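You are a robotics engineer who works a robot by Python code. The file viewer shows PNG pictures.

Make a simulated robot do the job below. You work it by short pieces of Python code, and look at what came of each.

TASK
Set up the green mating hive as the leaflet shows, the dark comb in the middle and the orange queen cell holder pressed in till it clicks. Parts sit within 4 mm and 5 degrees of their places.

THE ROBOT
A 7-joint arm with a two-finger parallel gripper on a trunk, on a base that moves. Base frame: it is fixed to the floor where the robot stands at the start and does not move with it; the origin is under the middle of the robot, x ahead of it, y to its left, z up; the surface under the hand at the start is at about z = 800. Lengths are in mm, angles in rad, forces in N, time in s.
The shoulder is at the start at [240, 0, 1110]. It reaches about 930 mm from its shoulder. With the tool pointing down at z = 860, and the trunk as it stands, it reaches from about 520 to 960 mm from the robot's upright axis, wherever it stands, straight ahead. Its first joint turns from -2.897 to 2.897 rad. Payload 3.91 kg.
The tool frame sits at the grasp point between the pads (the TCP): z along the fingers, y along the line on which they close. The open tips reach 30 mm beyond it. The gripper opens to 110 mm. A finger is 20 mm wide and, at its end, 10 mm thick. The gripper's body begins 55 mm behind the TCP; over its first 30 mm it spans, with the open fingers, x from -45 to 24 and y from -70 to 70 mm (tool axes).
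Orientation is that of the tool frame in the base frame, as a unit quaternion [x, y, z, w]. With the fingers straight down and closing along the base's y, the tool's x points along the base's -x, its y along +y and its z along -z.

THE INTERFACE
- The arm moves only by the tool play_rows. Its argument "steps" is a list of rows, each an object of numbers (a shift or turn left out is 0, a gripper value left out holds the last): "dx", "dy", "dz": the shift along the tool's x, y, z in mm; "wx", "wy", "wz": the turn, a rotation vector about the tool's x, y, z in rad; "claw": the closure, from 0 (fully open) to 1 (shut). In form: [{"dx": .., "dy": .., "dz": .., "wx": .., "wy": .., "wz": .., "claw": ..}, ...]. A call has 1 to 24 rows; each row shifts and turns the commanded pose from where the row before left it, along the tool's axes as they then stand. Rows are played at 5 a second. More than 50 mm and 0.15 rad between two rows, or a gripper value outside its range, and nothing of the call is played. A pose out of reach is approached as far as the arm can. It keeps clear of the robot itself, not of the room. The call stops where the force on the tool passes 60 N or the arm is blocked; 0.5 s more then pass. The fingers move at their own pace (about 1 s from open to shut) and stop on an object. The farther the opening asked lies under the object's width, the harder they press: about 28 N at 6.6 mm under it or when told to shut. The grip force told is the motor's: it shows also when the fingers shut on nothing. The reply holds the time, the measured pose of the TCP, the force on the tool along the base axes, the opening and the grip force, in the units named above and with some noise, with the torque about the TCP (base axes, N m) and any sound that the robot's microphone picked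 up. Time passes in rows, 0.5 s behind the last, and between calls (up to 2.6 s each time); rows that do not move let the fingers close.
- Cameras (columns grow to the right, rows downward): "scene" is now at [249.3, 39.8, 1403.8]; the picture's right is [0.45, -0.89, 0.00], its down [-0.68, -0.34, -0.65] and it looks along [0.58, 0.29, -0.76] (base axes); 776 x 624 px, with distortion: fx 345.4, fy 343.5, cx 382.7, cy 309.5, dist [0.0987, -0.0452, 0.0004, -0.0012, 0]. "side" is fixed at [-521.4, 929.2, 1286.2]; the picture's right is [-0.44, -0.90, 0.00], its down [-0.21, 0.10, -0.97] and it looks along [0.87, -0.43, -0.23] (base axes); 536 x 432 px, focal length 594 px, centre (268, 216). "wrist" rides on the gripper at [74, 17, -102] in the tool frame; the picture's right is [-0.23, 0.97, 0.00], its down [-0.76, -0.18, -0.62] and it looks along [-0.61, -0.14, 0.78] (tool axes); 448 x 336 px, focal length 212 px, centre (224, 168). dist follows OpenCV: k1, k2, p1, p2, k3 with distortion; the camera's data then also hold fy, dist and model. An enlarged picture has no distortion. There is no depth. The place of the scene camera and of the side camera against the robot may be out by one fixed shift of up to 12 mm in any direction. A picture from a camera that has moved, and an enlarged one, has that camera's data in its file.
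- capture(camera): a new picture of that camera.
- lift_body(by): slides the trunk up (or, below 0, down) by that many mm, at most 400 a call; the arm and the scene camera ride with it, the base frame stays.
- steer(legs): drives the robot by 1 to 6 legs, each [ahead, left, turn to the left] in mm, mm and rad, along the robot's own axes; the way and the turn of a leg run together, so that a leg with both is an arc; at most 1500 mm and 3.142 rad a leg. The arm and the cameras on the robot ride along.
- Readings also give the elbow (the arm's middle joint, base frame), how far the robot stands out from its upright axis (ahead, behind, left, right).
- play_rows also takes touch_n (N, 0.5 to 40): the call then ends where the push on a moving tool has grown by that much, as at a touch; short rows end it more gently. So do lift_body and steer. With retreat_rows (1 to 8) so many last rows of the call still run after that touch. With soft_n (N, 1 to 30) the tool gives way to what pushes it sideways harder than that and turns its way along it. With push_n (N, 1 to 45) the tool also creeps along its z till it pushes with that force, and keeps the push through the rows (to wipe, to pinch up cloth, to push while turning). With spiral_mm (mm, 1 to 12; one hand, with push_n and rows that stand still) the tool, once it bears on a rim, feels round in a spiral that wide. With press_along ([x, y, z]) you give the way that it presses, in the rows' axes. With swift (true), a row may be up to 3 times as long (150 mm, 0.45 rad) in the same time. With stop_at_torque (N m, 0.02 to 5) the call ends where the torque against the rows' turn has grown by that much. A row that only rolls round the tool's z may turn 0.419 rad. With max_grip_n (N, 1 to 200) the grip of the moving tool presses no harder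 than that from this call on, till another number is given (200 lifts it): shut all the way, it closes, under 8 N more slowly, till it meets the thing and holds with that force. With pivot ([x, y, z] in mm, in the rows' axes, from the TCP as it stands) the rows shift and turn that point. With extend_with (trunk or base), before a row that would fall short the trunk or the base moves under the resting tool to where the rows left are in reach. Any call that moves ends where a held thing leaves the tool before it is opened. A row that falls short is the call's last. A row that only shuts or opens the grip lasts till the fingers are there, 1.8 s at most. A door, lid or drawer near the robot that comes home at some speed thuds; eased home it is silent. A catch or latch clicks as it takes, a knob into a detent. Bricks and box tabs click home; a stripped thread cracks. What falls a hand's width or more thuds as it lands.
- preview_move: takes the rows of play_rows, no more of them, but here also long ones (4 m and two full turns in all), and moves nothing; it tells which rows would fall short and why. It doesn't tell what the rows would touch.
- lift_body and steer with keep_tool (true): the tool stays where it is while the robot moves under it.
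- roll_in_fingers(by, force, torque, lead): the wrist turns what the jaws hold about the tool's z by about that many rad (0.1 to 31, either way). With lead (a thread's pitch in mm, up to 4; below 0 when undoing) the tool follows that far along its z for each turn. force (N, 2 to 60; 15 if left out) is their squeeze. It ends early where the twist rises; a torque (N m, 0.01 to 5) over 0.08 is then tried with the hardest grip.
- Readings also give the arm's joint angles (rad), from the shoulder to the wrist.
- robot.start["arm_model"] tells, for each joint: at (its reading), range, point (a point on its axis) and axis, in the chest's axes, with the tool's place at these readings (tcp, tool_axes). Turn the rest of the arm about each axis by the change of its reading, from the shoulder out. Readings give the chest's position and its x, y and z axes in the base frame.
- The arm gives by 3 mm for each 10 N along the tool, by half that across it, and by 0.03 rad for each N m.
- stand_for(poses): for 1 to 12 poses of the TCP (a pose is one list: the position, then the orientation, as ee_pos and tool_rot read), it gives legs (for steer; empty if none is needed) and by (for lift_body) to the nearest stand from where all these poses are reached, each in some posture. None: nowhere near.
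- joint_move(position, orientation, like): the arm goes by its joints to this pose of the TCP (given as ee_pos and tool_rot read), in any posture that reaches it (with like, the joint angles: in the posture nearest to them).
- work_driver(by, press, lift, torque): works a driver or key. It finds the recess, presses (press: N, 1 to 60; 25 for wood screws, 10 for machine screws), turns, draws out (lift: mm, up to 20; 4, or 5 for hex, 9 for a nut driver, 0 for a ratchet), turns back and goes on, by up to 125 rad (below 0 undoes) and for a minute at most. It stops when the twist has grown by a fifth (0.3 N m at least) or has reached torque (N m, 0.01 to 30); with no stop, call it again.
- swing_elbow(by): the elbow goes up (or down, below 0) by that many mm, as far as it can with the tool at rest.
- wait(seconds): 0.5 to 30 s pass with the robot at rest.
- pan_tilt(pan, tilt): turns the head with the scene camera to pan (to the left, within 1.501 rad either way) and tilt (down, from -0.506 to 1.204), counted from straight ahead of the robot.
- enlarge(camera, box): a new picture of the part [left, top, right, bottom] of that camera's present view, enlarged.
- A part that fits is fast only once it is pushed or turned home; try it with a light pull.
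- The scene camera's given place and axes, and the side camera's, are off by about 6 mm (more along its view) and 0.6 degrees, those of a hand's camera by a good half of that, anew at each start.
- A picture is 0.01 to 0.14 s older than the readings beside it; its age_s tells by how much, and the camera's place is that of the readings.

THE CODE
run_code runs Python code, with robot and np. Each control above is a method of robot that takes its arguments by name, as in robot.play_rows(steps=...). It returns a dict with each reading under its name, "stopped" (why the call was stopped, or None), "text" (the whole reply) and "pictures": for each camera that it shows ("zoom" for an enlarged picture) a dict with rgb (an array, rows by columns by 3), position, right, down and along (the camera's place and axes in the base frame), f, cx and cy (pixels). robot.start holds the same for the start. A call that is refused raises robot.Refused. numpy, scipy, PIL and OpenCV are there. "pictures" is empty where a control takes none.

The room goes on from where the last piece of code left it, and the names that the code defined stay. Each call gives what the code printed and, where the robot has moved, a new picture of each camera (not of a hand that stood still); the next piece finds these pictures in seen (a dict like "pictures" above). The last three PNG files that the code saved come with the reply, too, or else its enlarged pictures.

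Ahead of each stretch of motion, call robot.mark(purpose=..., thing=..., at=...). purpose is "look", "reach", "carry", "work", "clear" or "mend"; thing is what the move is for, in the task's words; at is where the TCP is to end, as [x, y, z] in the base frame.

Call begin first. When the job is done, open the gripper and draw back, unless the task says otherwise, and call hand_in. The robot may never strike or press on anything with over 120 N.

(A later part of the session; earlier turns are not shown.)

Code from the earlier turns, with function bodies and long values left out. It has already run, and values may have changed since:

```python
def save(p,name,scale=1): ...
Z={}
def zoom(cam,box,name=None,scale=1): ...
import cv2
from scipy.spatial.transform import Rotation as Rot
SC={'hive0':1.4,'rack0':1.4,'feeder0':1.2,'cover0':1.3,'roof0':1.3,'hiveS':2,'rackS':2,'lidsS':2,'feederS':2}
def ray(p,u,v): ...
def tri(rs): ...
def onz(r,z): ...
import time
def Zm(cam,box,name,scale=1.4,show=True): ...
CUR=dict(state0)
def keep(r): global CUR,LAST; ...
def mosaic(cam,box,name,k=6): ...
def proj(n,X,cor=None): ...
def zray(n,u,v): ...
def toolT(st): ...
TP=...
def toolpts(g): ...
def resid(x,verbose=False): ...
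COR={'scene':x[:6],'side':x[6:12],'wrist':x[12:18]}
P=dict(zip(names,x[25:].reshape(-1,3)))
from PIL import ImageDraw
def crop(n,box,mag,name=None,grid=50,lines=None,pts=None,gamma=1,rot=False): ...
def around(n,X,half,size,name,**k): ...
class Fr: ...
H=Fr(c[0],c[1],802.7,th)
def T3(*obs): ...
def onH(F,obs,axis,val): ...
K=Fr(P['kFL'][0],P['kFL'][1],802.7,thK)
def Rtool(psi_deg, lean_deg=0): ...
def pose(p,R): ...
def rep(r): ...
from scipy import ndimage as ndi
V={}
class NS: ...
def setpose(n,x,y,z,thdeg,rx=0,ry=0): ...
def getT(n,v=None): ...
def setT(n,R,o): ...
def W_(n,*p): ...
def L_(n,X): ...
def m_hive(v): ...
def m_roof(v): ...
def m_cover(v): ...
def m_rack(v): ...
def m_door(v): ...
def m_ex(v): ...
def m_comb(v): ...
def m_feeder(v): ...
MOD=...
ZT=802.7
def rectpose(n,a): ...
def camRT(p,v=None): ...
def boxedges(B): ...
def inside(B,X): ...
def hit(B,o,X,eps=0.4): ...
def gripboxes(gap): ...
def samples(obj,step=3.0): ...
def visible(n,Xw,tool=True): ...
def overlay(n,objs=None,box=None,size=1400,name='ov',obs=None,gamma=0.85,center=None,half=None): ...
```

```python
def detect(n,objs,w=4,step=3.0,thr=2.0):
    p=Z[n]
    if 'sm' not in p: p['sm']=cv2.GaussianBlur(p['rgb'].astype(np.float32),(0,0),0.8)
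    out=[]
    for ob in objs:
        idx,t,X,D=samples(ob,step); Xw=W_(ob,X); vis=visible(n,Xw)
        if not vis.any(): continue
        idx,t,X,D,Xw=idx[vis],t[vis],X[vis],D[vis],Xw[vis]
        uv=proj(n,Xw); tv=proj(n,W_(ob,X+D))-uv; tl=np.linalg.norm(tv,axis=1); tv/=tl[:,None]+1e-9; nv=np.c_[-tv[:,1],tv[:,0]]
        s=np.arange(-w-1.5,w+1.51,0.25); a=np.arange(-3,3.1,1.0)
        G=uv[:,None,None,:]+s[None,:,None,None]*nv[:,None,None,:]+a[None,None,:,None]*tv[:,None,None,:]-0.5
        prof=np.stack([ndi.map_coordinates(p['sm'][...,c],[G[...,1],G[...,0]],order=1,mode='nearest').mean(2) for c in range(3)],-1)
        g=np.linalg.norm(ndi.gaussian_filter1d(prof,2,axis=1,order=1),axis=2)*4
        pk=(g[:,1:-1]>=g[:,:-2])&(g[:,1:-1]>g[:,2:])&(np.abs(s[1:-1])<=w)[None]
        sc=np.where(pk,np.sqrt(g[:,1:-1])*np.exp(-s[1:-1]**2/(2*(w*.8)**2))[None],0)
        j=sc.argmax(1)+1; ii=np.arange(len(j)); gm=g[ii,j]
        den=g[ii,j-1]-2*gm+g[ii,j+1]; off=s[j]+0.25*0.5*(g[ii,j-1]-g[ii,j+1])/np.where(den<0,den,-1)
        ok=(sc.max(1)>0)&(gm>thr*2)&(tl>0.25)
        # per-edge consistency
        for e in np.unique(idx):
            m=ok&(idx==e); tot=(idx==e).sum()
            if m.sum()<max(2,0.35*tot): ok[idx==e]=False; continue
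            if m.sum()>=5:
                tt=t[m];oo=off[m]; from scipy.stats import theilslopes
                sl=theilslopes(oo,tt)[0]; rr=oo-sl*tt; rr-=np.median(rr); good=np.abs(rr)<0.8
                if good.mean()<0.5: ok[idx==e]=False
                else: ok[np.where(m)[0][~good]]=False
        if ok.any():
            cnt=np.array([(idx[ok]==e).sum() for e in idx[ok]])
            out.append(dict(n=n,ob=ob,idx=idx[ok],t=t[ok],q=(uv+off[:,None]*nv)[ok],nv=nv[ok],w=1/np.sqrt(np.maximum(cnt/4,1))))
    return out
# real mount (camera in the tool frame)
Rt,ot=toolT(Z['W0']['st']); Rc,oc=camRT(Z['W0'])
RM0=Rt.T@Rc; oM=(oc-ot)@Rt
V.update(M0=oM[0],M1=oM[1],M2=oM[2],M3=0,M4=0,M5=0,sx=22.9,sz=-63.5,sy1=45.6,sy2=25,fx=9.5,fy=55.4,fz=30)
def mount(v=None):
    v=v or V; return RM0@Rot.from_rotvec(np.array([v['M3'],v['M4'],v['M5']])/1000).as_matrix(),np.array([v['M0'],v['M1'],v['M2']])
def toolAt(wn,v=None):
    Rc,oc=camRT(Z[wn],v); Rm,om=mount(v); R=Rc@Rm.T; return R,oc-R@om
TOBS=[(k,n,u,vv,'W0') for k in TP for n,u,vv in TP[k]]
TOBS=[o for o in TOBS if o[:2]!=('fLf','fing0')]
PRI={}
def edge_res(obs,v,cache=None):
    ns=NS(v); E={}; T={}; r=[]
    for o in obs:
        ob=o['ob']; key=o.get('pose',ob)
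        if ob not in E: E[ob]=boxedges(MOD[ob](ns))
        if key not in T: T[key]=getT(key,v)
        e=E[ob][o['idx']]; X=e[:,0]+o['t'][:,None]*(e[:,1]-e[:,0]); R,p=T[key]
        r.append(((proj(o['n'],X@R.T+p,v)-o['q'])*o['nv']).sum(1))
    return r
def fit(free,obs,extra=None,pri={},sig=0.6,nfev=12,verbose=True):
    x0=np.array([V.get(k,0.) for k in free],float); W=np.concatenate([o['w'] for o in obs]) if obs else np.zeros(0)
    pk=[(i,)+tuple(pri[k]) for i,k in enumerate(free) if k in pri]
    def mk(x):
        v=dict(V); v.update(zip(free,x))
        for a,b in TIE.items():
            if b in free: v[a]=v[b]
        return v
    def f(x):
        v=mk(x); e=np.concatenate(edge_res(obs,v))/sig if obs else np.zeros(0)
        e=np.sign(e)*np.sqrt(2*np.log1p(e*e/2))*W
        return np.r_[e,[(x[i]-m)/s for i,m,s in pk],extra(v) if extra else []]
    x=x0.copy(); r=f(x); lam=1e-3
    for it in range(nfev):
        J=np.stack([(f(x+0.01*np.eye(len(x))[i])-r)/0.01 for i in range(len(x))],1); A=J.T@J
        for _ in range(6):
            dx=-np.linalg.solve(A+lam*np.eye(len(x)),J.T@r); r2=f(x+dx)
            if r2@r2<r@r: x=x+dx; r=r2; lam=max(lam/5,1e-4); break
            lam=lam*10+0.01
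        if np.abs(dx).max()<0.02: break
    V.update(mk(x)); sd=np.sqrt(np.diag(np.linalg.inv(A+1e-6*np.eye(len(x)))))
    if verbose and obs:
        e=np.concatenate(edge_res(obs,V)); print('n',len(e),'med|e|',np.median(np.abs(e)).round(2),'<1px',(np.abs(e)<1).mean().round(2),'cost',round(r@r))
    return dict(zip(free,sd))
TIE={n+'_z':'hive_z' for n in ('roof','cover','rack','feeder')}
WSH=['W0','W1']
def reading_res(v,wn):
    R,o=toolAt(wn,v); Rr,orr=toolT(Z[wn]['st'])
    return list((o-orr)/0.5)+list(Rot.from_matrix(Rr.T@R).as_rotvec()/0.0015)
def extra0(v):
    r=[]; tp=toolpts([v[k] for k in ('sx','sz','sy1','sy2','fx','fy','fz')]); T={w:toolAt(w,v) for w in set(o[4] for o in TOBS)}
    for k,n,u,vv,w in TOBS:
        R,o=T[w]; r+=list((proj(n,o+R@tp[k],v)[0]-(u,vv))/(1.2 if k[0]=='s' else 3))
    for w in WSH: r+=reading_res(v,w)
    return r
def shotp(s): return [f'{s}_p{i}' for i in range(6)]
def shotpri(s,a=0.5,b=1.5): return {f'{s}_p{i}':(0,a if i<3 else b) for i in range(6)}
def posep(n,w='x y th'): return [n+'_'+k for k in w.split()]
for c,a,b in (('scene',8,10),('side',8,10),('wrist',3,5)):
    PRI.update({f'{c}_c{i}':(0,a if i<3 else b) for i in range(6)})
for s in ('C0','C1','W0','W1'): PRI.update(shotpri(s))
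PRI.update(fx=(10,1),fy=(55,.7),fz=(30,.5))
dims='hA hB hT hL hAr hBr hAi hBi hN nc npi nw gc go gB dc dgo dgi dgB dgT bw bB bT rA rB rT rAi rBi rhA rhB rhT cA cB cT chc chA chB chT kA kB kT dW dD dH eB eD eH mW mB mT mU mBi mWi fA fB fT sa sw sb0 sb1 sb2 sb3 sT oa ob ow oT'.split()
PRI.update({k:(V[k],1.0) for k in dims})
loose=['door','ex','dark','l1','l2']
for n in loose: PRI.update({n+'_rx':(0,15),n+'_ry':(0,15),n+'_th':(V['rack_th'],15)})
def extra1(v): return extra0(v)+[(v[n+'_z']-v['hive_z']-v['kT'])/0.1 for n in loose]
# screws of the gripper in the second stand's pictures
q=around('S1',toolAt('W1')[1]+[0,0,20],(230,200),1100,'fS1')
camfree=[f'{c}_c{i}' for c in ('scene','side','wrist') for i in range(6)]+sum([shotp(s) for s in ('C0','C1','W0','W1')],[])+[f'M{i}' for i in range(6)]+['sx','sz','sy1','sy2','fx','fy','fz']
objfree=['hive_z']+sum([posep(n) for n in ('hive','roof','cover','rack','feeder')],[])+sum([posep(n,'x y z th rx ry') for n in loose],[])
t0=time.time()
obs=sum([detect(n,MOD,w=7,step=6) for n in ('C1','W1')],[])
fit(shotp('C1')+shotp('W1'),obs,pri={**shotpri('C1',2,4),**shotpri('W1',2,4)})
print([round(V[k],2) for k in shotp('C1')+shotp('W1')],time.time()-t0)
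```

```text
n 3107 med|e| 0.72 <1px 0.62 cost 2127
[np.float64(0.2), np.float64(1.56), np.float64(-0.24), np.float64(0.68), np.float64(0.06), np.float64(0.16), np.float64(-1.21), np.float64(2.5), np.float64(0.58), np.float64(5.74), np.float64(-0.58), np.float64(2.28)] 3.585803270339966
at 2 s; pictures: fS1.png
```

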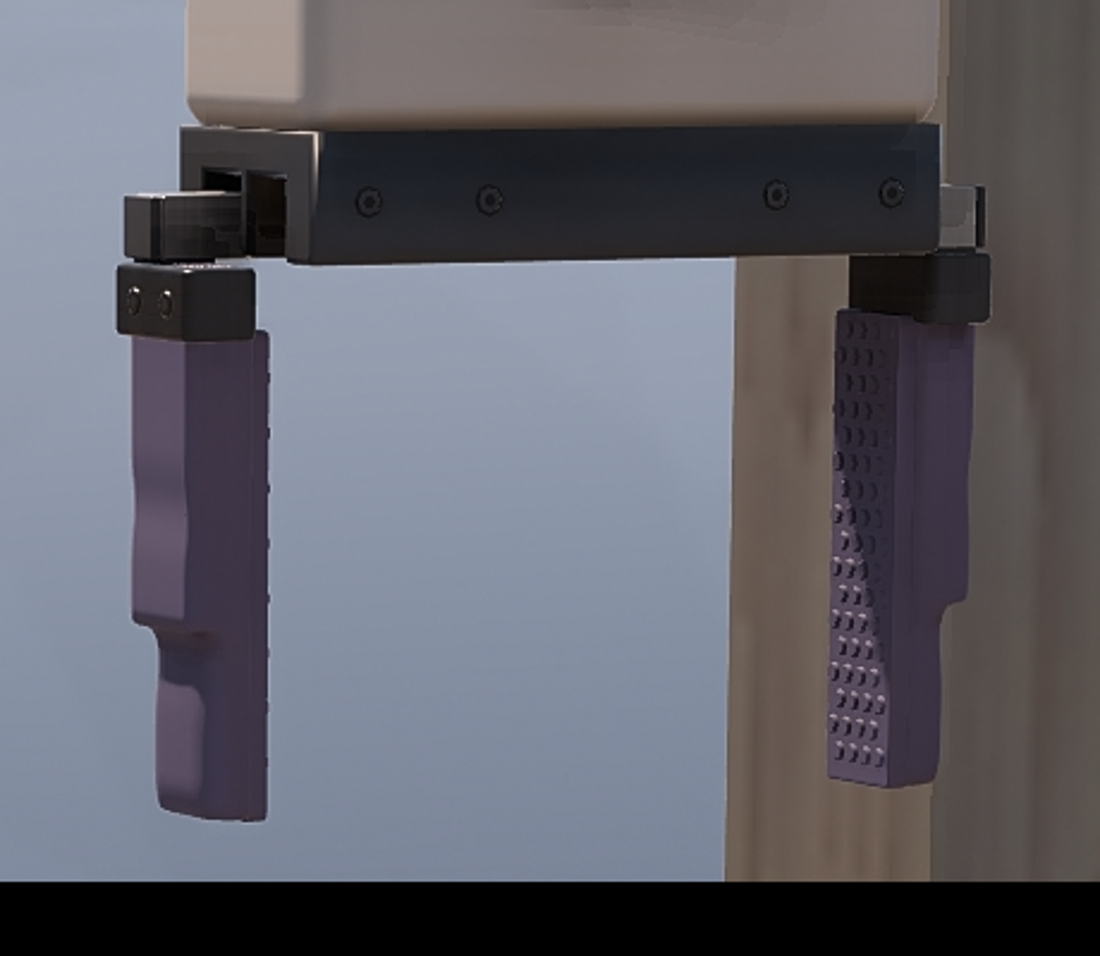

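```python
TOBS+=[('s1','fS1',369,202,'W1'),('s2','fS1',490,200,'W1'),('s3','fS1',777,194,'W1'),('s4','fS1',892,192,'W1'),('fLn','fS1',265,821,'W1'),('fRn','fS1',887,786,'W1'),('fRf','fS1',827,777,'W1')]
# the gripper stands alike in the scene picture at both stands
q=dict(Z['fing0']); q.update({k:Z['C1'][k] for k in ('position','right','down','along','st','shot')}); q.pop('R0',None); Z['fing1']=q; SC['fing1']=1.4
TOBS+=[(k,'fing1',u,v,'W1') for k,n,u,v,w in TOBS if n=='fing0']
t0=time.time()
for w in (4,2.5,2):
    OBS0=sum([detect(n,MOD,w=w,step=5) for n in ('C0','C1','W0','W1','S0')],[])
    sd=fit(camfree+objfree+dims,OBS0,extra1,PRI,nfev=6); print(time.time()-t0)
def show(keys,sd=None): print('  '.join(f"{k}={V[k]:.2f}"+(f"±{sd[k]:.2f}" if sd and k in sd else '') for k in keys))
show(camfree,sd);show(objfree,sd);show(dims)
print(np.array(extra1(V)))
```

```text
n 10182 med|e| 0.29 <1px 0.85 cost 2630
13.473598718643188
n 10267 med|e| 0.26 <1px 0.89 cost 1995
26.10829997062683
n 10173 med|e| 0.25 <1px 0.9 cost 1788
36.85257077217102
scene_c0=-7.30±0.61  scene_c1=0.73±0.60  scene_c2=11.74±0.66  scene_c3=-2.13±1.08  scene_c4=9.98±1.27  scene_c5=23.50±1.33  side_c0=-11.33±1.44  side_c1=6.72±0.62  side_c2=11.40±0.83  side_c3=-6.02±0.14  side_c4=5.22±1.04  side_c5=2.23±0.31  wrist_c0=3.89±0.50  wrist_c1=-0.69±0.59  wrist_c2=0.78±0.64  wrist_c3=-4.03±1.07  wrist_c4=-0.25±1.24  wrist_c5=14.40±1.31  C0_p0=-0.97±0.37  C0_p1=-0.48±0.37  C0_p2=0.56±0.36  C0_p3=-0.09±1.06  C0_p4=-0.09±1.06  C0_p5=0.28±1.06  C1_p0=0.96±0.37  C1_p1=0.46±0.37  C1_p2=-0.50±0.36  C1_p3=-0.01±1.06  C1_p4=0.32±1.06  C1_p5=0.24±1.06  W0_p0=1.04±0.36  W0_p1=-0.30±0.36  W0_p2=0.44±0.36  W0_p3=-0.05±1.05  W0_p4=0.56±1.04  W0_p5=0.84±1.04  W1_p0=-0.91±0.36  W1_p1=0.30±0.36  W1_p2=-0.40±0.36  W1_p3=-0.29±1.05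  W1_p4=-0.68±1.04  W1_p5=0.40±1.04  M0=73.54±0.32  M1=19.33±0.11  M2=-102.91±0.52  M3=-3.56±1.08  M4=-4.63±1.03  M5=6.76±0.96  sx=21.53±0.30  sz=-61.30±0.51  sy1=45.47±0.08  sy2=24.93±0.06  fx=8.72±0.25  fy=55.08±0.17  fz=31.23±0.48
hive_z=800.60±0.63  hive_x=954.65±0.51  hive_y=39.65±0.53  hive_th=297.29±1.09  roof_x=686.83±0.45  roof_y=75.23±0.37  roof_th=333.04±1.09  cover_x=560.94±0.41  cover_y=326.61±0.36  cover_th=166.93±1.12  rack_x=375.01±0.65  rack_y=731.54±0.52  rack_th=296.29±1.11  feeder_x=749.82±0.59  feeder_y=-140.06±0.44  feeder_th=-228.73±1.27  door_x=444.53±0.54  door_y=587.44±0.47  door_z=810.63±0.64  door_th=293.69±2.01  door_rx=-1.71±1.96  door_ry=-3.32±2.91  ex_x=543.77±0.54  ex_y=584.58±0.46  ex_z=810.63±0.64  ex_th=296.44±1.39  ex_rx=2.24±1.45  ex_ry=-24.22±1.92  dark_x=497.04±0.65  dark_y=738.01±0.47  dark_z=810.82±0.63  dark_th=293.27±1.27  dark_rx=1.59±0.73  dark_ry=-0.90±0.90  l1_x=512.90±0.61  l1_y=686.16±0.45  l1_z=810.83±0.63  l1_th=295.24±1.31  l1_rx=2.76±0.63  l1_ry=2.87±0.96  l2_x=528.89±0.57  l2_y=634.09±0.43  l2_z=810.73±0.63  l2_th=293.63±1.33  l2_rx=3.03±0.62  l2_ry=1.49±0.83
hA=119.62  hB=69.97  hT=127.33  hL=120.44  hAr=115.99  hBr=66.67  hAi=103.91  hBi=54.67  hN=110.37  nc=-39.54  npi=37.60  nw=10.71  gc=30.73  go=6.97  gB=49.56  dc=-39.42  dgo=31.24  dgi=20.30  dgB=78.36  dgT=57.12  bw=34.59  bB=91.91  bT=7.19  rA=130.90  rB=81.48  rT=34.39  rAi=129.15  rBi=79.56  rhA=58.85  rhB=10.35  rhT=53.54  cA=114.59  cB=65.19  cT=5.35  chc=-14.88  chA=34.39  chB=7.43  chT=19.38  kA=272.00  kB=177.33  kT=10.04  dW=24.62  dD=1.35  dH=70.77  eB=53.30  eD=1.38  eH=106.56  mW=9.66  mB=63.01  mT=100.30  mU=90.98  mBi=48.21  mWi=9.74  fA=31.05  fB=51.30  fT=101.29  sa=158.03  sw=29.56  sb0=15.38  sb1=21.96  sb2=27.19  sb3=33.71  sT=27.25  oa=244.23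  ob=118.51  ow=14.61  oT=43.17
[ 1.52  0.52  0.52 -1.78  0.45  0.72 -0.78 -0.01 -1.01 -0.4  -0.44  0.58  0.78 -0.84 -0.09  1.44 -0.28  0.85  0.96 -1.44 -0.27  1.18  1.43 -1.11 -1.65  0.81
 -0.09 -1.49  0.4  -3.93 -0.3  -0.37 -1.37 -0.4   0.04 -0.71  1.42 -1.05 -0.58 -1.91  1.    0.3   0.57  0.21 -0.49  1.05 -0.49  1.04  1.74 -1.56  0.14 -0.61
  1.35 -1.07 -1.59  0.32  0.13 -0.61  0.38 -1.24 -1.86  0.95 -1.47 -0.31  4.48  3.22 -2.08 -0.56 -0.38  2.27  5.9   0.02 -0.35 -1.31 -0.55  2.01 -0.02  0.01
  1.87  1.93  0.96]
at 2 s; pictures: none, as the robot has not moved
```

```python
from scipy.spatial.transform import Slerp
def curve(pts,rad=60):
    pts=[np.array(p,float) for p in pts]; out=[pts[0]]
    rads=rad if hasattr(rad,'__len__') else [rad]*(len(pts)-2)
    for i in range(1,len(pts)-1):
        a,b,c=pts[i-1],pts[i],pts[i+1]; la,lc=np.linalg.norm(b-a),np.linalg.norm(c-b)
        rr=rads[i-1]; r1,r2=(rr,rr) if np.isscalar(rr) else rr
        p0=b+(a-b)/la*min(r1,la*(0.98 if i==1 else .5)); p2=b+(c-b)/lc*min(r2,lc*(0.98 if i==len(pts)-2 else .5))
        out+=[(1-t)**2*p0+2*t*(1-t)*b+t*t*p2 for t in np.linspace(0,1,30)]
    out.append(pts[-1]); out=np.array(out); s=np.r_[0,np.cumsum(np.linalg.norm(np.diff(out,axis=0),axis=1))]
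    return out,s
def plan(start,pts,R1=None,claw=None,vmax=45,acc=14,rad=60,rf=(0,1),cf=(0,.6),n=None,wmax=0.14,rv=None):
    R0,p0=start; R1=R0 if R1 is None else R1
    C,s=curve([p0]+list(pts),rad); Ltot=s[-1]
    rv=Rot.from_matrix(R1@R0.T).as_rotvec() if rv is None else np.array(rv); ang=np.linalg.norm(rv)
    def prof(N):
        k=np.arange(N); v=np.minimum(np.minimum((k+.6)*acc,(N-k-.5)*acc),vmax); return v
    def rprof(N):
        k0,k1=int(round(rf[0]*N)),int(round(rf[1]*N)); M=max(k1-k0,1); k=np.arange(M); v=np.minimum(np.minimum((k+.7),(M-k-.3))*0.06,wmax)
        w=np.zeros(N); w[k0:k0+M]=v[:N-k0]; return w
    N=n or 1
    while prof(N).sum()<Ltot or rprof(N).sum()<ang: N+=1
    v=prof(N); S=np.cumsum(v)/v.sum()*Ltot; w=rprof(N); A=np.cumsum(w)/max(w.sum(),1e-9)
    Pp=np.stack([np.interp(S,s,C[:,i]) for i in range(3)],1)
    rows=[];Rp,pp=R0,p0; c0=CLAW[0]
    for k in range(N):
        Rk=Rot.from_rotvec(rv*A[k]).as_matrix()@R0
        d=Rp.T@(Pp[k]-pp); wv=Rot.from_matrix(Rp.T@Rk).as_rotvec()
        row=dict(zip(('dx','dy','dz','wx','wy','wz'),[round(float(x),3) for x in d]+[round(float(x),5) for x in wv]))
        if claw is not None:
            u=np.clip(((k+1)/N-cf[0])/(cf[1]-cf[0]),0,1)
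            if u>0: row['claw']=round(float(claw),4)
        rows.append(row); Rp,pp=Rk,Pp[k]
    return rows,Pp
CLAW=[0.]
def gap2claw(g): return 1-g/110
def play(rows,**k):
    r=robot.play_rows(steps=rows,**k)
    for x in rows:
        if 'claw' in x: CLAW[0]=x['claw']
    return rep(r)
def now(): return toolT(CUR)
def mark(purpose,thing,at): robot.mark(purpose=purpose,thing=thing,at=[round(float(x),1) for x in at])
psi=17.3
tgt=np.array([433,583,962.])
rows,Pp=plan(now(),[tgt+[15,-25,70],tgt],Rtool(psi),claw=gap2claw(68),rad=[(200,70)],rf=(0,.85))
print(len(rows),L_('rack',Pp)); print(robot.preview_move(steps=rows)['text'])
mark('reach','red door slide',tgt-[0,0,66])
r=play(rows)
print(np.round(now()[1]-tgt,2),Rot.from_matrix(now()[0]@Rtool(psi).T).as_rotvec()*1000)
```

```text
13 [[511.49 136.94 364.11]
 [491.98 129.85 356.12]
 [460.27 118.33 343.14]
 [421.08 104.09 327.1 ]
 [381.88  89.85 311.05]
 [342.75  75.64 294.84]
 [304.05  61.66 277.41]
 [266.09  48.08 258.16]
 [229.34  35.1  236.33]
 [194.96  23.26 210.43]
 [171.9   15.73 185.64]
 [161.63  12.76 167.8 ]
 [159.    12.1  161.4 ]]
every row is in reach
stop: None | pos [435.3, 582.7, 963.4] rot [-0.148, 0.989, 0.001, -0.002] F [-0.2, 0.2, -0.9] T [-0.01, 0.02, -0.01] gap 68.7 gf 0.1
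    {'clock': 4.9, 'joint angles': [-0.494, 1.808, -1.593, 1.89, -1.351, 1.473, -1.072], 'elbow': [667.6, 308.2, 1194.5], "joints allow a turn about the tool's z of": [4.189, -1.92], 'trunk travel left (down, up)': [-625.0, 57.0], 'robot x, y, heading': [135.5, 110.1, 0.003], 'chest position': [275.6, 111.9, 1109.9]}
[ 2.3 -0.3  1.4] [ 1.38  4.26 -4.85]
at 5 s; pictures: scene, wrist, side
```

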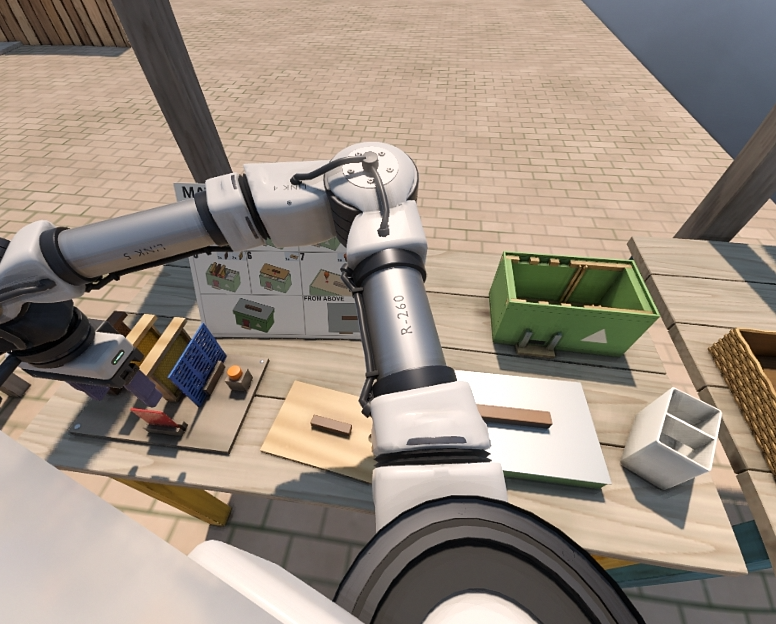

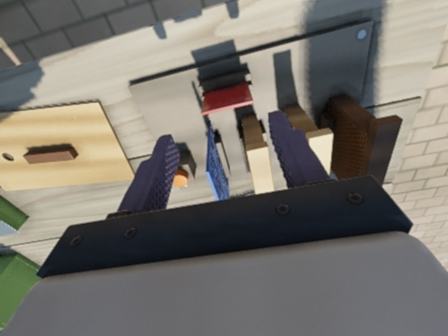

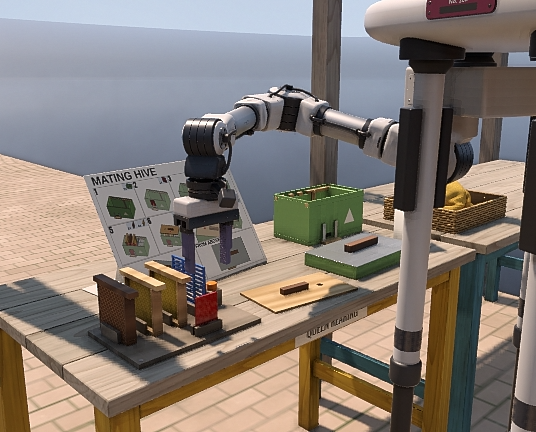

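```python
def shot(cam,name,box=None,around_pts=None,pad=12):
    if box is None:
        p=dict(seen[cam]); p['cam']=cam; p['shot']='none'; R,o=camRT(p); Y=(np.array(around_pts)-o)@R; xy=Y[:,:2]/Y[:,2:]
        if 'dist' in p:
            r2=(xy**2).sum(1,keepdims=True); xy=xy*(1+p['dist'][0]*r2+p['dist'][1]*r2**2)
        uv=xy*p['f']+[p['cx'],p['cy']]; box=list(uv.min(0)-pad)+list(uv.max(0)+pad)
    q=mosaic(cam,box,name); q['shot']='S' if cam=='side' else name; return q
shot('wrist','W2',[0,10,448,225]); shot('scene','C2',[40,300,280,460]); shot('side','S2',[160,185,260,345]); shot('scene','C2b',[600,380,740,500]); Z['C2b']['shot']='C2'
print(Z['C2']['position'],Z['C1']['position'],Z['C2']['along']*100,Z['C1']['along']*100)
Rr,orr=toolT(CUR); print((Z['W2']['position']-orr)@Rr,Z['W2']['along']@Rr*100,Z['W2']['right']@Rr*100)
overlay('W2',name='o1',size=1600); overlay('C2',name='o2',size=1200); overlay('S2',name='o3',size=900)
```

```text
[ 384.6  151.5 1404.8] [ 384.6  151.5 1403.7] [ 57.75  28.86 -76.37] [ 57.71  28.84 -76.4 ]
[  74.3    18.08 -102.38] [-60.72 -14.06  78.2 ] [-22.54  97.43   0.03]
at 5 s; pictures: o1.png, o2.png, o3.png
```

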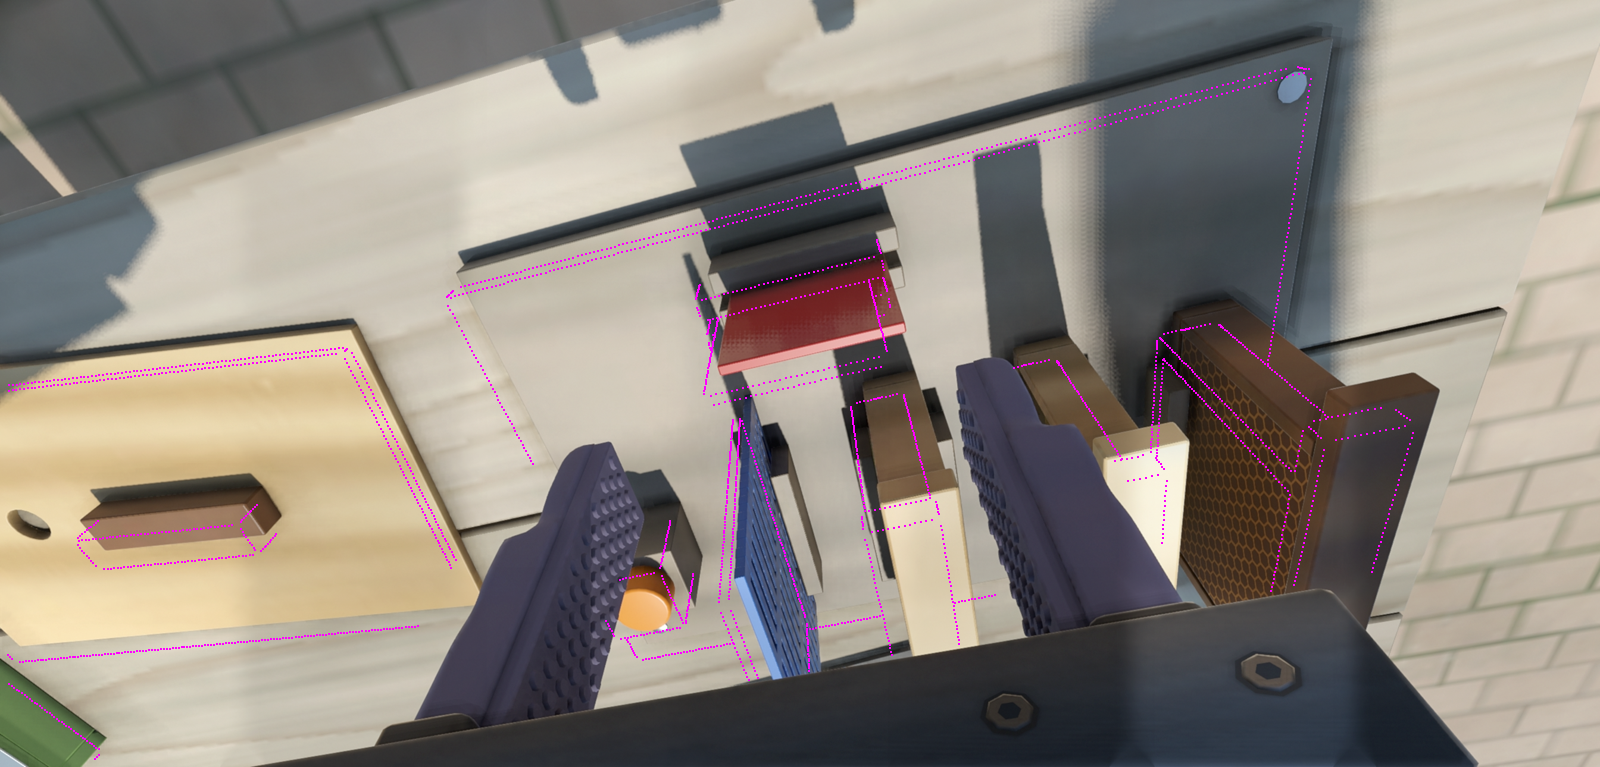

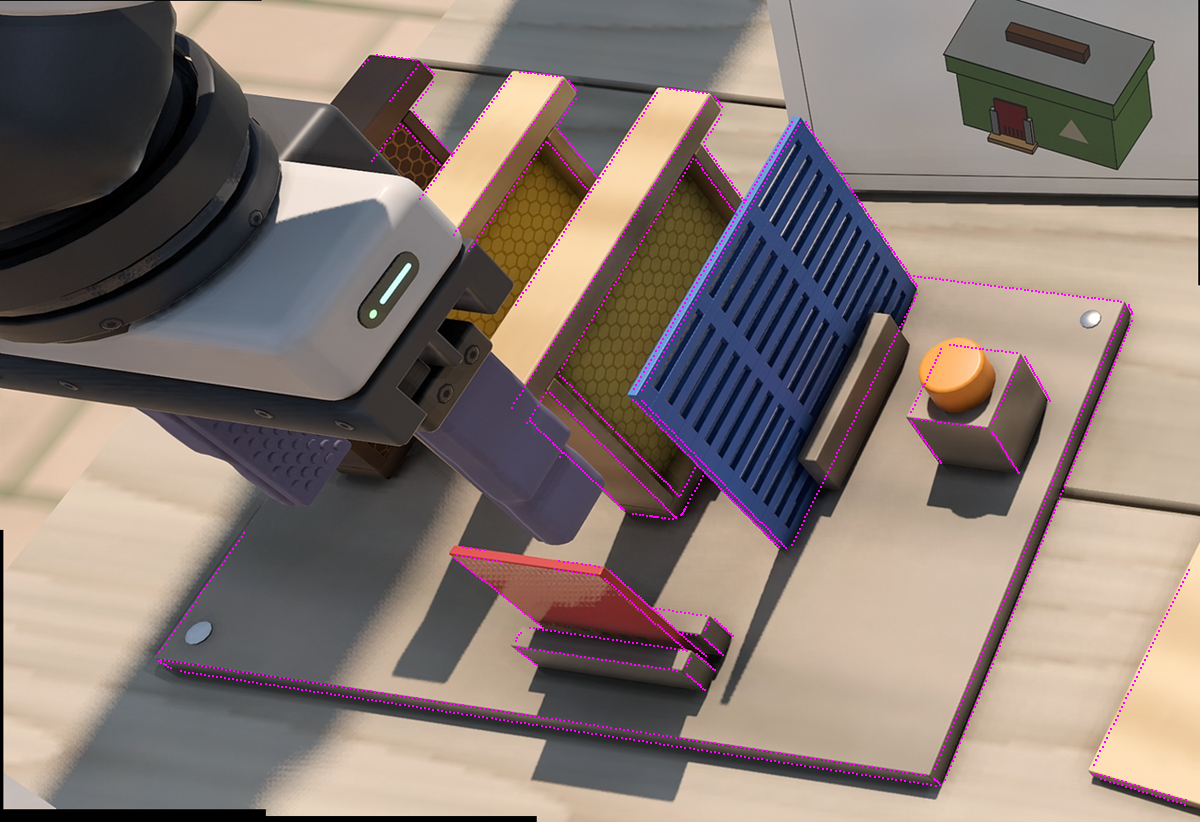

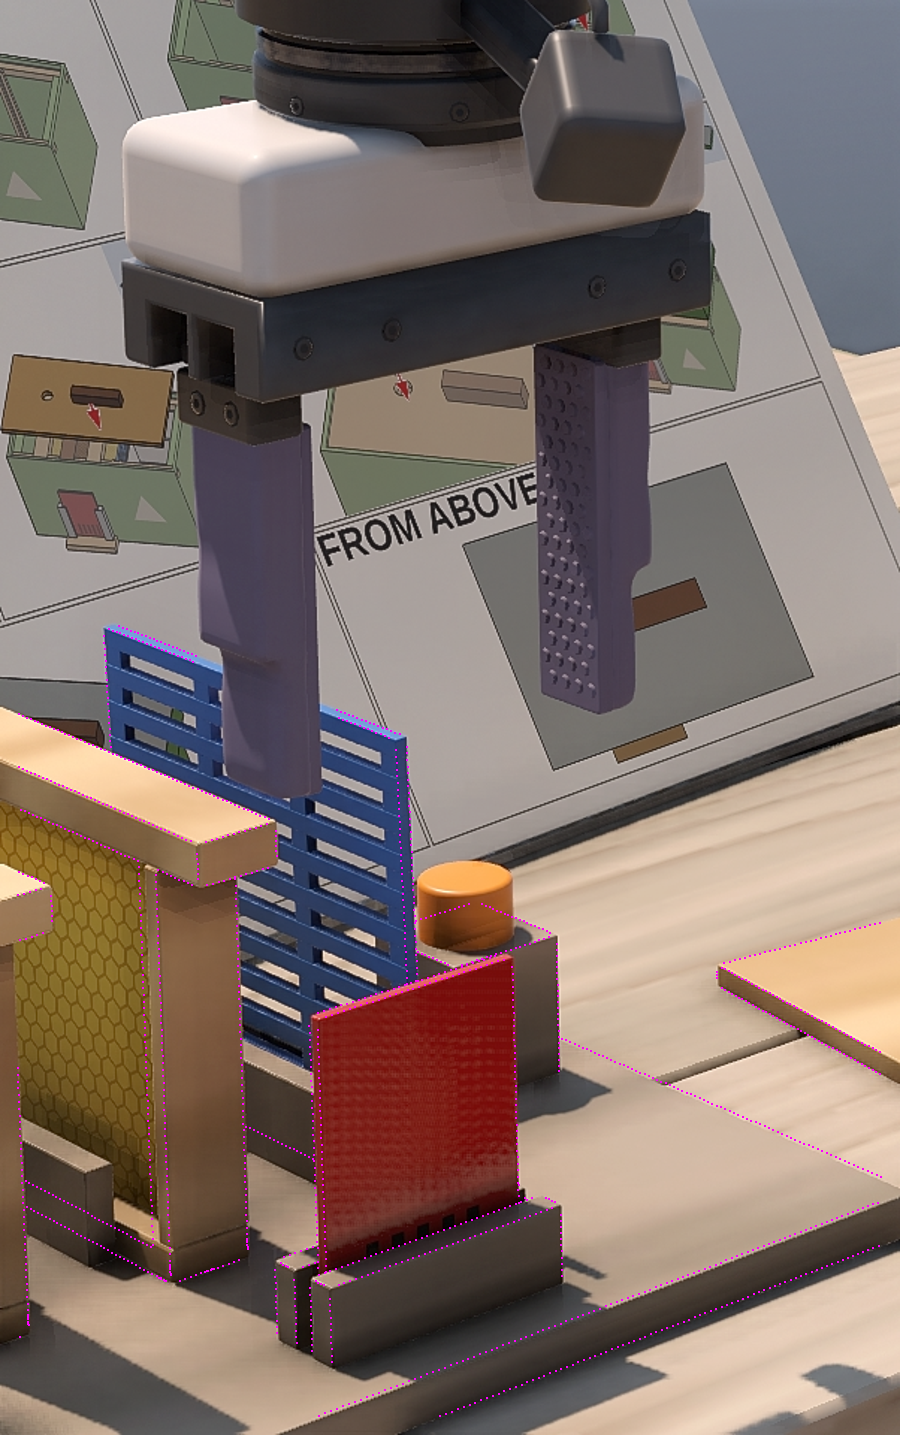

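```python
def ptfit(free,pts,pri={}):
    def ex(v):
        r=[]
        for ob,X,n,u,vv in pts:
            R,o=getT(ob,v); r+=list(proj(n,o+R@np.array(X,float),v)[0]-(u,vv))
        return r
    sd=fit(free,[],ex,pri); print('pt res',np.array(ex(V))); return sd
ns=NS(V)
ptfit(shotp('W2'),[('rack',(0,0,ns.kT),'o1',1333,40),('rack',(ns.kA,0,ns.kT),'o1',457,272),('door',(ns.dW,-ns.dD,ns.dH),'o1',718,368),('door',(-ns.dW,-ns.dD,ns.dH),'o1',905,322),('l2',(ns.mW,-ns.mB,ns.mT),'o1',879,503),('l2',(-ns.mW,-ns.mB,ns.mT),'o1',958,487),('dark',(-ns.mW,-ns.mB,ns.mT),'o1',1439,389),('cover',(-ns.cA,-ns.cB,ns.cT),'o1',352,331)],shotpri('W2',10,20))
show(shotp('W2'))
Z['gC2']=Z['o2'];Z['gS2']=Z['o3'];SC['gC2']=SC['gS2']=1
TOBS+=[('s1','gS2',304,349,'W2'),('s2','gS2',392,329,'W2'),('s3','gS2',597,287,'W2'),('s4','gS2',678,270,'W2'),('fLn','gS2',320,793,'W2'),('fRf','gS2',541,693,'W2'),('fRn','gS2',600,713,'W2'),
('s2','gC2',69,385,'W2'),('s3','gC2',263,413,'W2'),('s4','gC2',345,425,'W2'),('fLn','gC2',307,506,'W2'),('fLf','gC2',349,440,'W2')]
WSH=['W1','W2']
def reading_res(v,wn):
    R,o=toolAt(wn,v); Rr,orr=toolT(Z[wn]['st'])
    return list((o-orr)/0.9)+list(Rot.from_matrix(Rr.T@R).as_rotvec()/0.002)
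def extra0(v):
    r=[]; T={w:toolAt(w,v) for w in set(o[4] for o in TOBS)}
    for k,n,u,vv,w in TOBS:
        g=[v[k_] for k_ in ('sx','sz','sy1','sy2','fx','fy','fz')]; g[5]+=(Z[n]['st']['finger_gap']-109.9)/2
        R,o=T[w]; r+=list((proj(n,o+R@toolpts(g)[k],v)[0]-(u,vv))/(1.2 if k[0]=='s' else 3))
    for w in WSH: r+=reading_res(v,w)
    return r
for s in ('C0','W0'): PRI.update(shotpri(s,3,4))
for s in ('C1','W1','C2','W2'): PRI.update(shotpri(s,0.9,1.5))
PRI.update(fz=(30,.3),sz=(-63,3))
fit(shotp('C2'),sum([detect(n,MOD,w=6,step=5) for n in ('C2','C2b')],[]),pri=shotpri('C2',2,2))
camfree+=shotp('C2')+shotp('W2')
for w in (4,2):
    OBS0=sum([detect(n,MOD,w=w*(1.5 if n=='W2' else 1),step=5) for n in ('C0','C1','W0','W1','S0','W2','C2','C2b')],[])
    sd=fit(camfree+objfree+dims,OBS0,extra1,PRI,nfev=8)
show(camfree,sd);show(objfree,sd);show(dims)
print(np.array(extra1(V)))
for w in WSH: print(w,toolAt(w)[1]-Z[w]['st']['ee_pos'],np.array(reading_res(V,w))[3:]*2)
overlay('W2',name='o1',size=1600)
```

```text
pt res [-0.78 -0.58 -0.98  1.94 -0.12 -1.44 -0.35  0.75  1.23 -0.42 -0.5   0.15  0.51  0.93  0.82 -1.5 ]
W2_p0=-3.46  W2_p1=7.60  W2_p2=1.29  W2_p3=-1.18  W2_p4=-2.50  W2_p5=-1.80
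n 847 med|e| 0.4 <1px 0.75 cost 430
n 11875 med|e| 0.28 <1px 0.86 cost 3241
n 11434 med|e| 0.27 <1px 0.9 cost 2467
scene_c0=-7.59±0.82  scene_c1=-1.87±0.79  scene_c2=15.97±0.86  scene_c3=-1.41±1.05  scene_c4=8.94±1.21  scene_c5=22.43±1.26  side_c0=-15.30±1.15  side_c1=7.91±0.59  side_c2=13.30±0.72  side_c3=-5.97±0.14  side_c4=3.62±0.96  side_c5=1.95±0.28  wrist_c0=5.74±0.72  wrist_c1=4.74±0.75  wrist_c2=4.89±0.80  wrist_c3=-4.64±1.04  wrist_c4=0.46±1.18  wrist_c5=12.75±1.25  C0_p0=-1.84±0.66  C0_p1=-1.46±0.65  C0_p2=1.40±0.63  C0_p3=-0.68±1.05  C0_p4=-0.10±1.03  C0_p5=0.17±1.02  C1_p0=-0.13±0.63  C1_p1=-0.50±0.63  C1_p2=0.31±0.62  C1_p3=-0.52±1.04  C1_p4=0.22±1.03  C1_p5=0.15±1.02  W0_p0=4.28±0.64  W0_p1=-3.68±0.66  W0_p2=-0.09±0.64  W0_p3=0.79±1.04  W0_p4=0.94±1.02  W0_p5=1.31±1.02  W1_p0=2.45±0.63  W1_p1=-3.15±0.63  W1_p2=-1.12±0.62  W1_p3=0.63±1.03  W1_p4=-0.16±1.01  W1_p5=1.07±1.01  M0=74.12±0.31  M1=19.11±0.10  M2=-103.96±0.36  M3=-3.76±1.41  M4=-2.43±1.04  M5=4.02±0.96  sx=22.03±0.27  sz=-62.28±0.34  sy1=45.49±0.07  sy2=24.93±0.06  fx=9.08±0.21  fy=55.14±0.16  fz=30.42±0.29  C2_p0=0.11±0.63  C2_p1=0.19±0.63  C2_p2=0.03±0.62  C2_p3=0.64±1.04  C2_p4=0.00±1.03  C2_p5=0.38±1.02  W2_p0=-2.08±0.63  W2_p1=4.27±0.63  W2_p2=1.82±0.62  W2_p3=-1.00±1.03  W2_p4=0.29±1.01  W2_p5=0.13±1.01
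hive_z=798.85±0.61  hive_x=959.88±0.66  hive_y=44.55±0.62  hive_th=298.93±1.00  roof_x=691.86±0.59  roof_y=79.73±0.48  roof_th=334.50±1.00  cover_x=565.55±0.43  cover_y=330.99±0.41  cover_th=168.56±1.02  rack_x=378.88±0.45  rack_y=735.95±0.44  rack_th=297.81±1.01  feeder_x=755.20±0.76  feeder_y=-135.36±0.56  feeder_th=-229.24±1.11  door_x=448.70±0.40  door_y=591.78±0.41  door_z=808.85±0.62  door_th=295.81±1.58  door_rx=-0.61±1.43  door_ry=-1.54±1.81  ex_x=547.96±0.39  ex_y=589.17±0.41  ex_z=808.84±0.62  ex_th=297.43±1.21  ex_rx=2.45±0.95  ex_ry=-23.53±0.78  dark_x=501.01±0.44  dark_y=742.58±0.42  dark_z=809.07±0.61  dark_th=296.10±1.18  dark_rx=2.37±0.63  dark_ry=0.39±0.72  l1_x=516.98±0.42  l1_y=690.63±0.42  l1_z=809.06±0.61  l1_th=296.73±1.17  l1_rx=3.30±0.60  l1_ry=2.20±0.81  l2_x=532.95±0.40  l2_y=638.57±0.41  l2_z=808.99±0.61  l2_th=297.14±1.14  l2_rx=3.29±0.53  l2_ry=2.70±0.55
hA=119.67  hB=70.00  hT=127.39  hL=120.49  hAr=116.01  hBr=66.72  hAi=103.94  hBi=54.72  hN=110.42  nc=-39.54  npi=37.61  nw=10.71  gc=30.75  go=6.96  gB=49.58  dc=-39.45  dgo=31.24  dgi=20.30  dgB=78.35  dgT=57.11  bw=34.60  bB=91.96  bT=7.20  rA=130.90  rB=81.51  rT=34.44  rAi=129.17  rBi=79.60  rhA=58.87  rhB=10.35  rhT=53.58  cA=114.63  cB=65.23  cT=5.39  chc=-14.88  chA=34.40  chB=7.46  chT=19.36  kA=272.18  kB=177.51  kT=9.99  dW=24.69  dD=1.31  dH=70.95  eB=53.27  eD=1.42  eH=106.67  mW=9.74  mB=63.03  mT=100.34  mU=91.15  mBi=48.28  mWi=9.67  fA=30.90  fB=51.35  fT=101.37  sa=158.22  sw=29.56  sb0=15.40  sb1=21.94  sb2=27.22  sb3=33.74  sT=27.24  oa=244.39  ob=118.62  ow=14.64  oT=43.14
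[ 0.78  0.65  0.47 -1.44 -0.1   0.87 -0.24 -0.42 -0.73 -0.52 -0.58  0.79  0.72 -0.81  0.12  0.46 -0.21  1.08  0.73 -1.18 -0.45 -0.04  0.99 -0.86 -1.32  0.61
 -0.08 -1.22  0.34 -2.83 -0.21 -0.04 -1.28 -0.14  0.01 -0.96  0.82 -0.84 -0.28 -1.42  0.85 -0.09  0.6  -0.12 -0.09  0.86  0.12  0.91  1.49 -1.47  0.44 -0.36
  0.99 -0.95 -0.9  -0.41  0.27 -0.82  0.38 -1.2  -1.5   0.68 -1.34 -0.09  0.35 -0.65  0.53  0.63  0.03 -0.03 -0.38  0.1   1.44 -1.16  1.1  -0.24  0.19 -0.09
 -0.9  -0.05 -0.04 -0.54 -0.29 -0.97 -0.71  0.71 -0.97  3.12  9.12  4.86 -2.98 -1.21 -0.19  2.5  12.54  3.71 -1.23 -0.47 -1.19  1.53  0.04 -0.04  2.23  2.18
  1.51]
W1 [ 8.21  4.37 -2.69] [-2.42 -0.38  5.  ]
W2 [11.29  3.33 -1.1 ] [-0.94 -2.38  3.06]
at 5 s; pictures: o1.png
```

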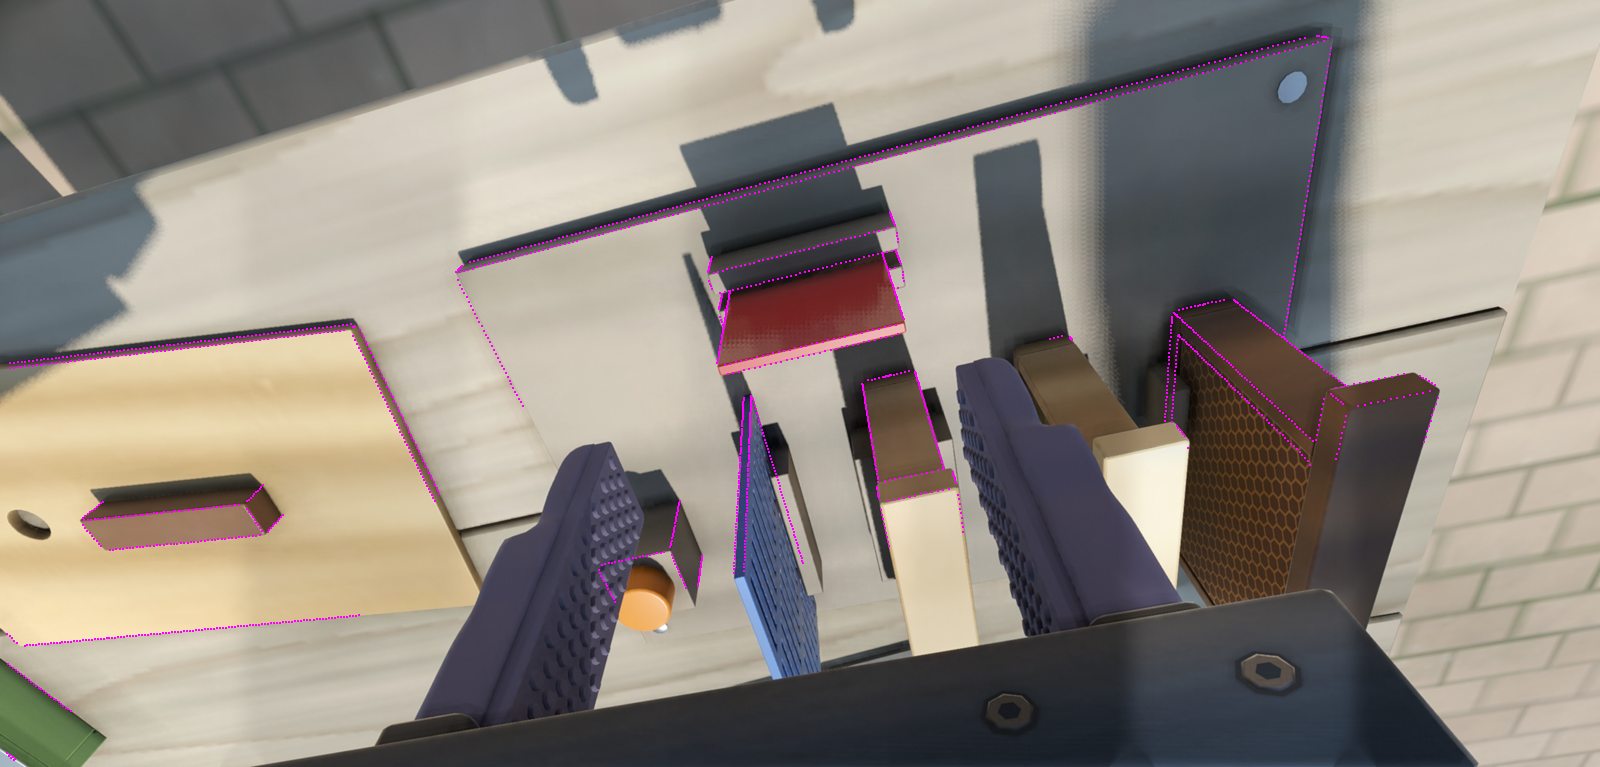

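```python
def fit(free,obs,extra=None,pri={},sig=0.6,nfev=12,verbose=True):
    x=np.array([V.get(k,0.) for k in free],float); W=np.concatenate([o['w'] for o in obs]) if obs else np.zeros(0); ne=len(W)
    pk=[(i,)+tuple(pri[k]) for i,k in enumerate(free) if k in pri]
    def mk(x):
        v=dict(V); v.update(zip(free,x))
        for a,b in TIE.items():
            if b in free: v[a]=v[b]
        return v
    def f(x):
        v=mk(x); e=np.concatenate(edge_res(obs,v))/sig if obs else np.zeros(0)
        return np.r_[e,[(x[i]-m)/s for i,m,s in pk],extra(v) if extra else []]
    I=np.eye(len(x))
    for it in range(nfev):
        r=f(x); J=np.stack([(f(x+0.02*I[i])-f(x-0.02*I[i]))/0.04 for i in range(len(x))],1); dx=np.zeros(len(x))
        for _ in range(8):
            rr=r+J@dx; w=np.ones(len(r)); w[:ne]=W**2/(1+rr[:ne]**2/2)
            A=J.T@(J*w[:,None]); dx=-np.linalg.solve(A+1e-5*I,J.T@(w*r))
        x=x+dx
        if np.abs(dx).max()<0.05: break
    V.update({k:float(a) for k,a in mk(x).items()}); sd=np.sqrt(np.diag(np.linalg.inv(A+1e-6*I)))
    if verbose and obs:
        e=np.concatenate(edge_res(obs,V)); print('it',it,'n',len(e),'med|e|',np.median(np.abs(e)).round(2),'<1px',(np.abs(e)<1).mean().round(2))
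    return dict(zip(free,sd))
t0=time.time()
sd=fit(camfree+objfree+dims,OBS0,extra1,PRI,nfev=4)
OBS0=sum([detect(n,MOD,w=2*(1.5 if n=='W2' else 1),step=5) for n in ('C0','C1','W0','W1','S0','W2','C2','C2b')],[])
sd=fit(camfree+objfree+dims,OBS0,extra1,PRI,nfev=4); print(time.time()-t0)
show(camfree,sd);show(objfree,sd);show(dims)
for w in ['W0']+WSH: print(w,toolAt(w)[1]-Z[w]['st']['ee_pos'],np.array(reading_res(V,w))[3:]*2)
Rt,ot=toolAt('W2'); print('door top in tool',(W_('door',0,0,V['dH'])-ot)@Rt)
```

```text
it 2 n 11434 med|e| 0.25 <1px 0.91
it 1 n 11906 med|e| 0.25 <1px 0.91
28.37332820892334
scene_c0=-6.57±0.94  scene_c1=3.13±0.93  scene_c2=6.89±0.96  scene_c3=-3.57±1.05  scene_c4=3.46±1.36  scene_c5=15.92±1.47  side_c0=3.24±1.71  side_c1=6.05±0.71  side_c2=3.76±0.91  side_c3=-6.83±0.13  side_c4=-4.34±1.35  side_c5=-1.23±0.36  wrist_c0=0.55±0.85  wrist_c1=-1.49±0.88  wrist_c2=-3.79±0.90  wrist_c3=-3.42±1.03  wrist_c4=5.25±1.31  wrist_c5=6.03±1.45  C0_p0=-0.33±0.67  C0_p1=-1.36±0.65  C0_p2=1.09±0.63  C0_p3=-0.38±1.05  C0_p4=-0.23±1.03  C0_p5=0.06±1.02  C1_p0=-0.05±0.63  C1_p1=-0.10±0.63  C1_p2=0.07±0.62  C1_p3=-0.34±1.04  C1_p4=0.07±1.03  C1_p5=0.09±1.02  W0_p0=2.41±0.64  W0_p1=-1.50±0.69  W0_p2=1.07±0.66  W0_p3=0.64±1.04  W0_p4=0.88±1.02  W0_p5=0.67±1.02  W1_p0=1.52±0.64  W1_p1=-1.93±0.64  W1_p2=-0.33±0.62  W1_p3=0.67±1.02  W1_p4=-0.10±1.01  W1_p5=0.54±1.01  M0=75.90±0.32  M1=18.77±0.11  M2=-105.02±0.37  M3=-3.61±1.41  M4=1.49±1.10  M5=1.22±1.02  sx=23.58±0.28  sz=-63.29±0.35  sy1=45.48±0.07  sy2=24.94±0.06  fx=9.64±0.21  fy=55.49±0.16  fz=30.00±0.30  C2_p0=0.00±0.63  C2_p1=0.27±0.63  C2_p2=-0.08±0.62  C2_p3=0.31±1.04  C2_p4=0.04±1.03  C2_p5=0.26±1.02  W2_p0=-1.69±0.65  W2_p1=1.93±0.64  W2_p2=-0.11±0.63  W2_p3=-1.06±1.02  W2_p4=0.45±1.01  W2_p5=-0.10±1.01
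hive_z=801.49±0.71  hive_x=951.54±0.86  hive_y=43.51±0.90  hive_th=307.64±1.40  roof_x=683.24±0.80  roof_y=76.31±0.69  roof_th=343.24±1.40  cover_x=554.62±0.66  cover_y=326.62±0.62  cover_th=177.29±1.41  rack_x=364.34±0.80  rack_y=730.31±0.67  rack_th=306.48±1.40  feeder_x=748.59±1.01  feeder_y=-138.40±0.76  feeder_th=-222.18±1.46  door_x=435.38±0.71  door_y=586.57±0.64  door_z=811.45±0.72  door_th=305.18±1.80  door_rx=-3.71±1.37  door_ry=-1.45±1.75  ex_x=534.76±0.70  ex_y=584.85±0.63  ex_z=811.45±0.72  ex_th=306.07±1.50  ex_rx=0.52±0.94  ex_ry=-22.82±0.68  dark_x=486.40±0.80  dark_y=737.95±0.64  dark_z=811.67±0.71  dark_th=304.66±1.51  dark_rx=0.09±0.56  dark_ry=0.97±0.67  l1_x=502.91±0.76  l1_y=685.96±0.64  l1_z=811.63±0.71  l1_th=303.67±1.51  l1_rx=1.30±0.50  l1_ry=0.25±0.68  l2_x=519.32±0.73  l2_y=634.15±0.63  l2_z=811.61±0.71  l2_th=306.12±1.49  l2_rx=1.62±0.49  l2_ry=3.04±0.52
hA=119.72  hB=70.04  hT=127.38  hL=120.49  hAr=116.08  hBr=66.55  hAi=103.99  hBi=54.60  hN=110.39  nc=-39.62  npi=37.61  nw=10.71  gc=30.70  go=6.98  gB=49.50  dc=-39.40  dgo=31.27  dgi=20.31  dgB=78.37  dgT=57.12  bw=34.63  bB=91.99  bT=7.16  rA=131.00  rB=81.51  rT=34.52  rAi=129.25  rBi=79.68  rhA=58.91  rhB=10.35  rhT=53.76  cA=114.71  cB=65.24  cT=5.50  chc=-14.92  chA=34.42  chB=7.47  chT=19.50  kA=272.38  kB=177.52  kT=9.96  dW=24.72  dD=1.29  dH=71.10  eB=53.31  eD=1.41  eH=106.81  mW=9.73  mB=63.06  mT=100.42  mU=91.18  mBi=48.30  mWi=9.68  fA=30.93  fB=51.37  fT=101.60  sa=158.36  sw=29.58  sb0=15.39  sb1=21.95  sb2=27.21  sb3=33.74  sT=27.40  oa=244.59  ob=118.67  ow=14.65  oT=43.17
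W0 [ 0.1   1.14 -1.42] [0.91 1.26 1.26]
W1 [-0.09  0.89 -0.78] [-0.66  1.17  0.95]
W2 [-0.15 -1.43  0.78] [ 0.57 -1.   -0.83]
door top in tool [-2.25  4.95 81.64]
at 5 s; pictures: none, as the robot has not moved
```

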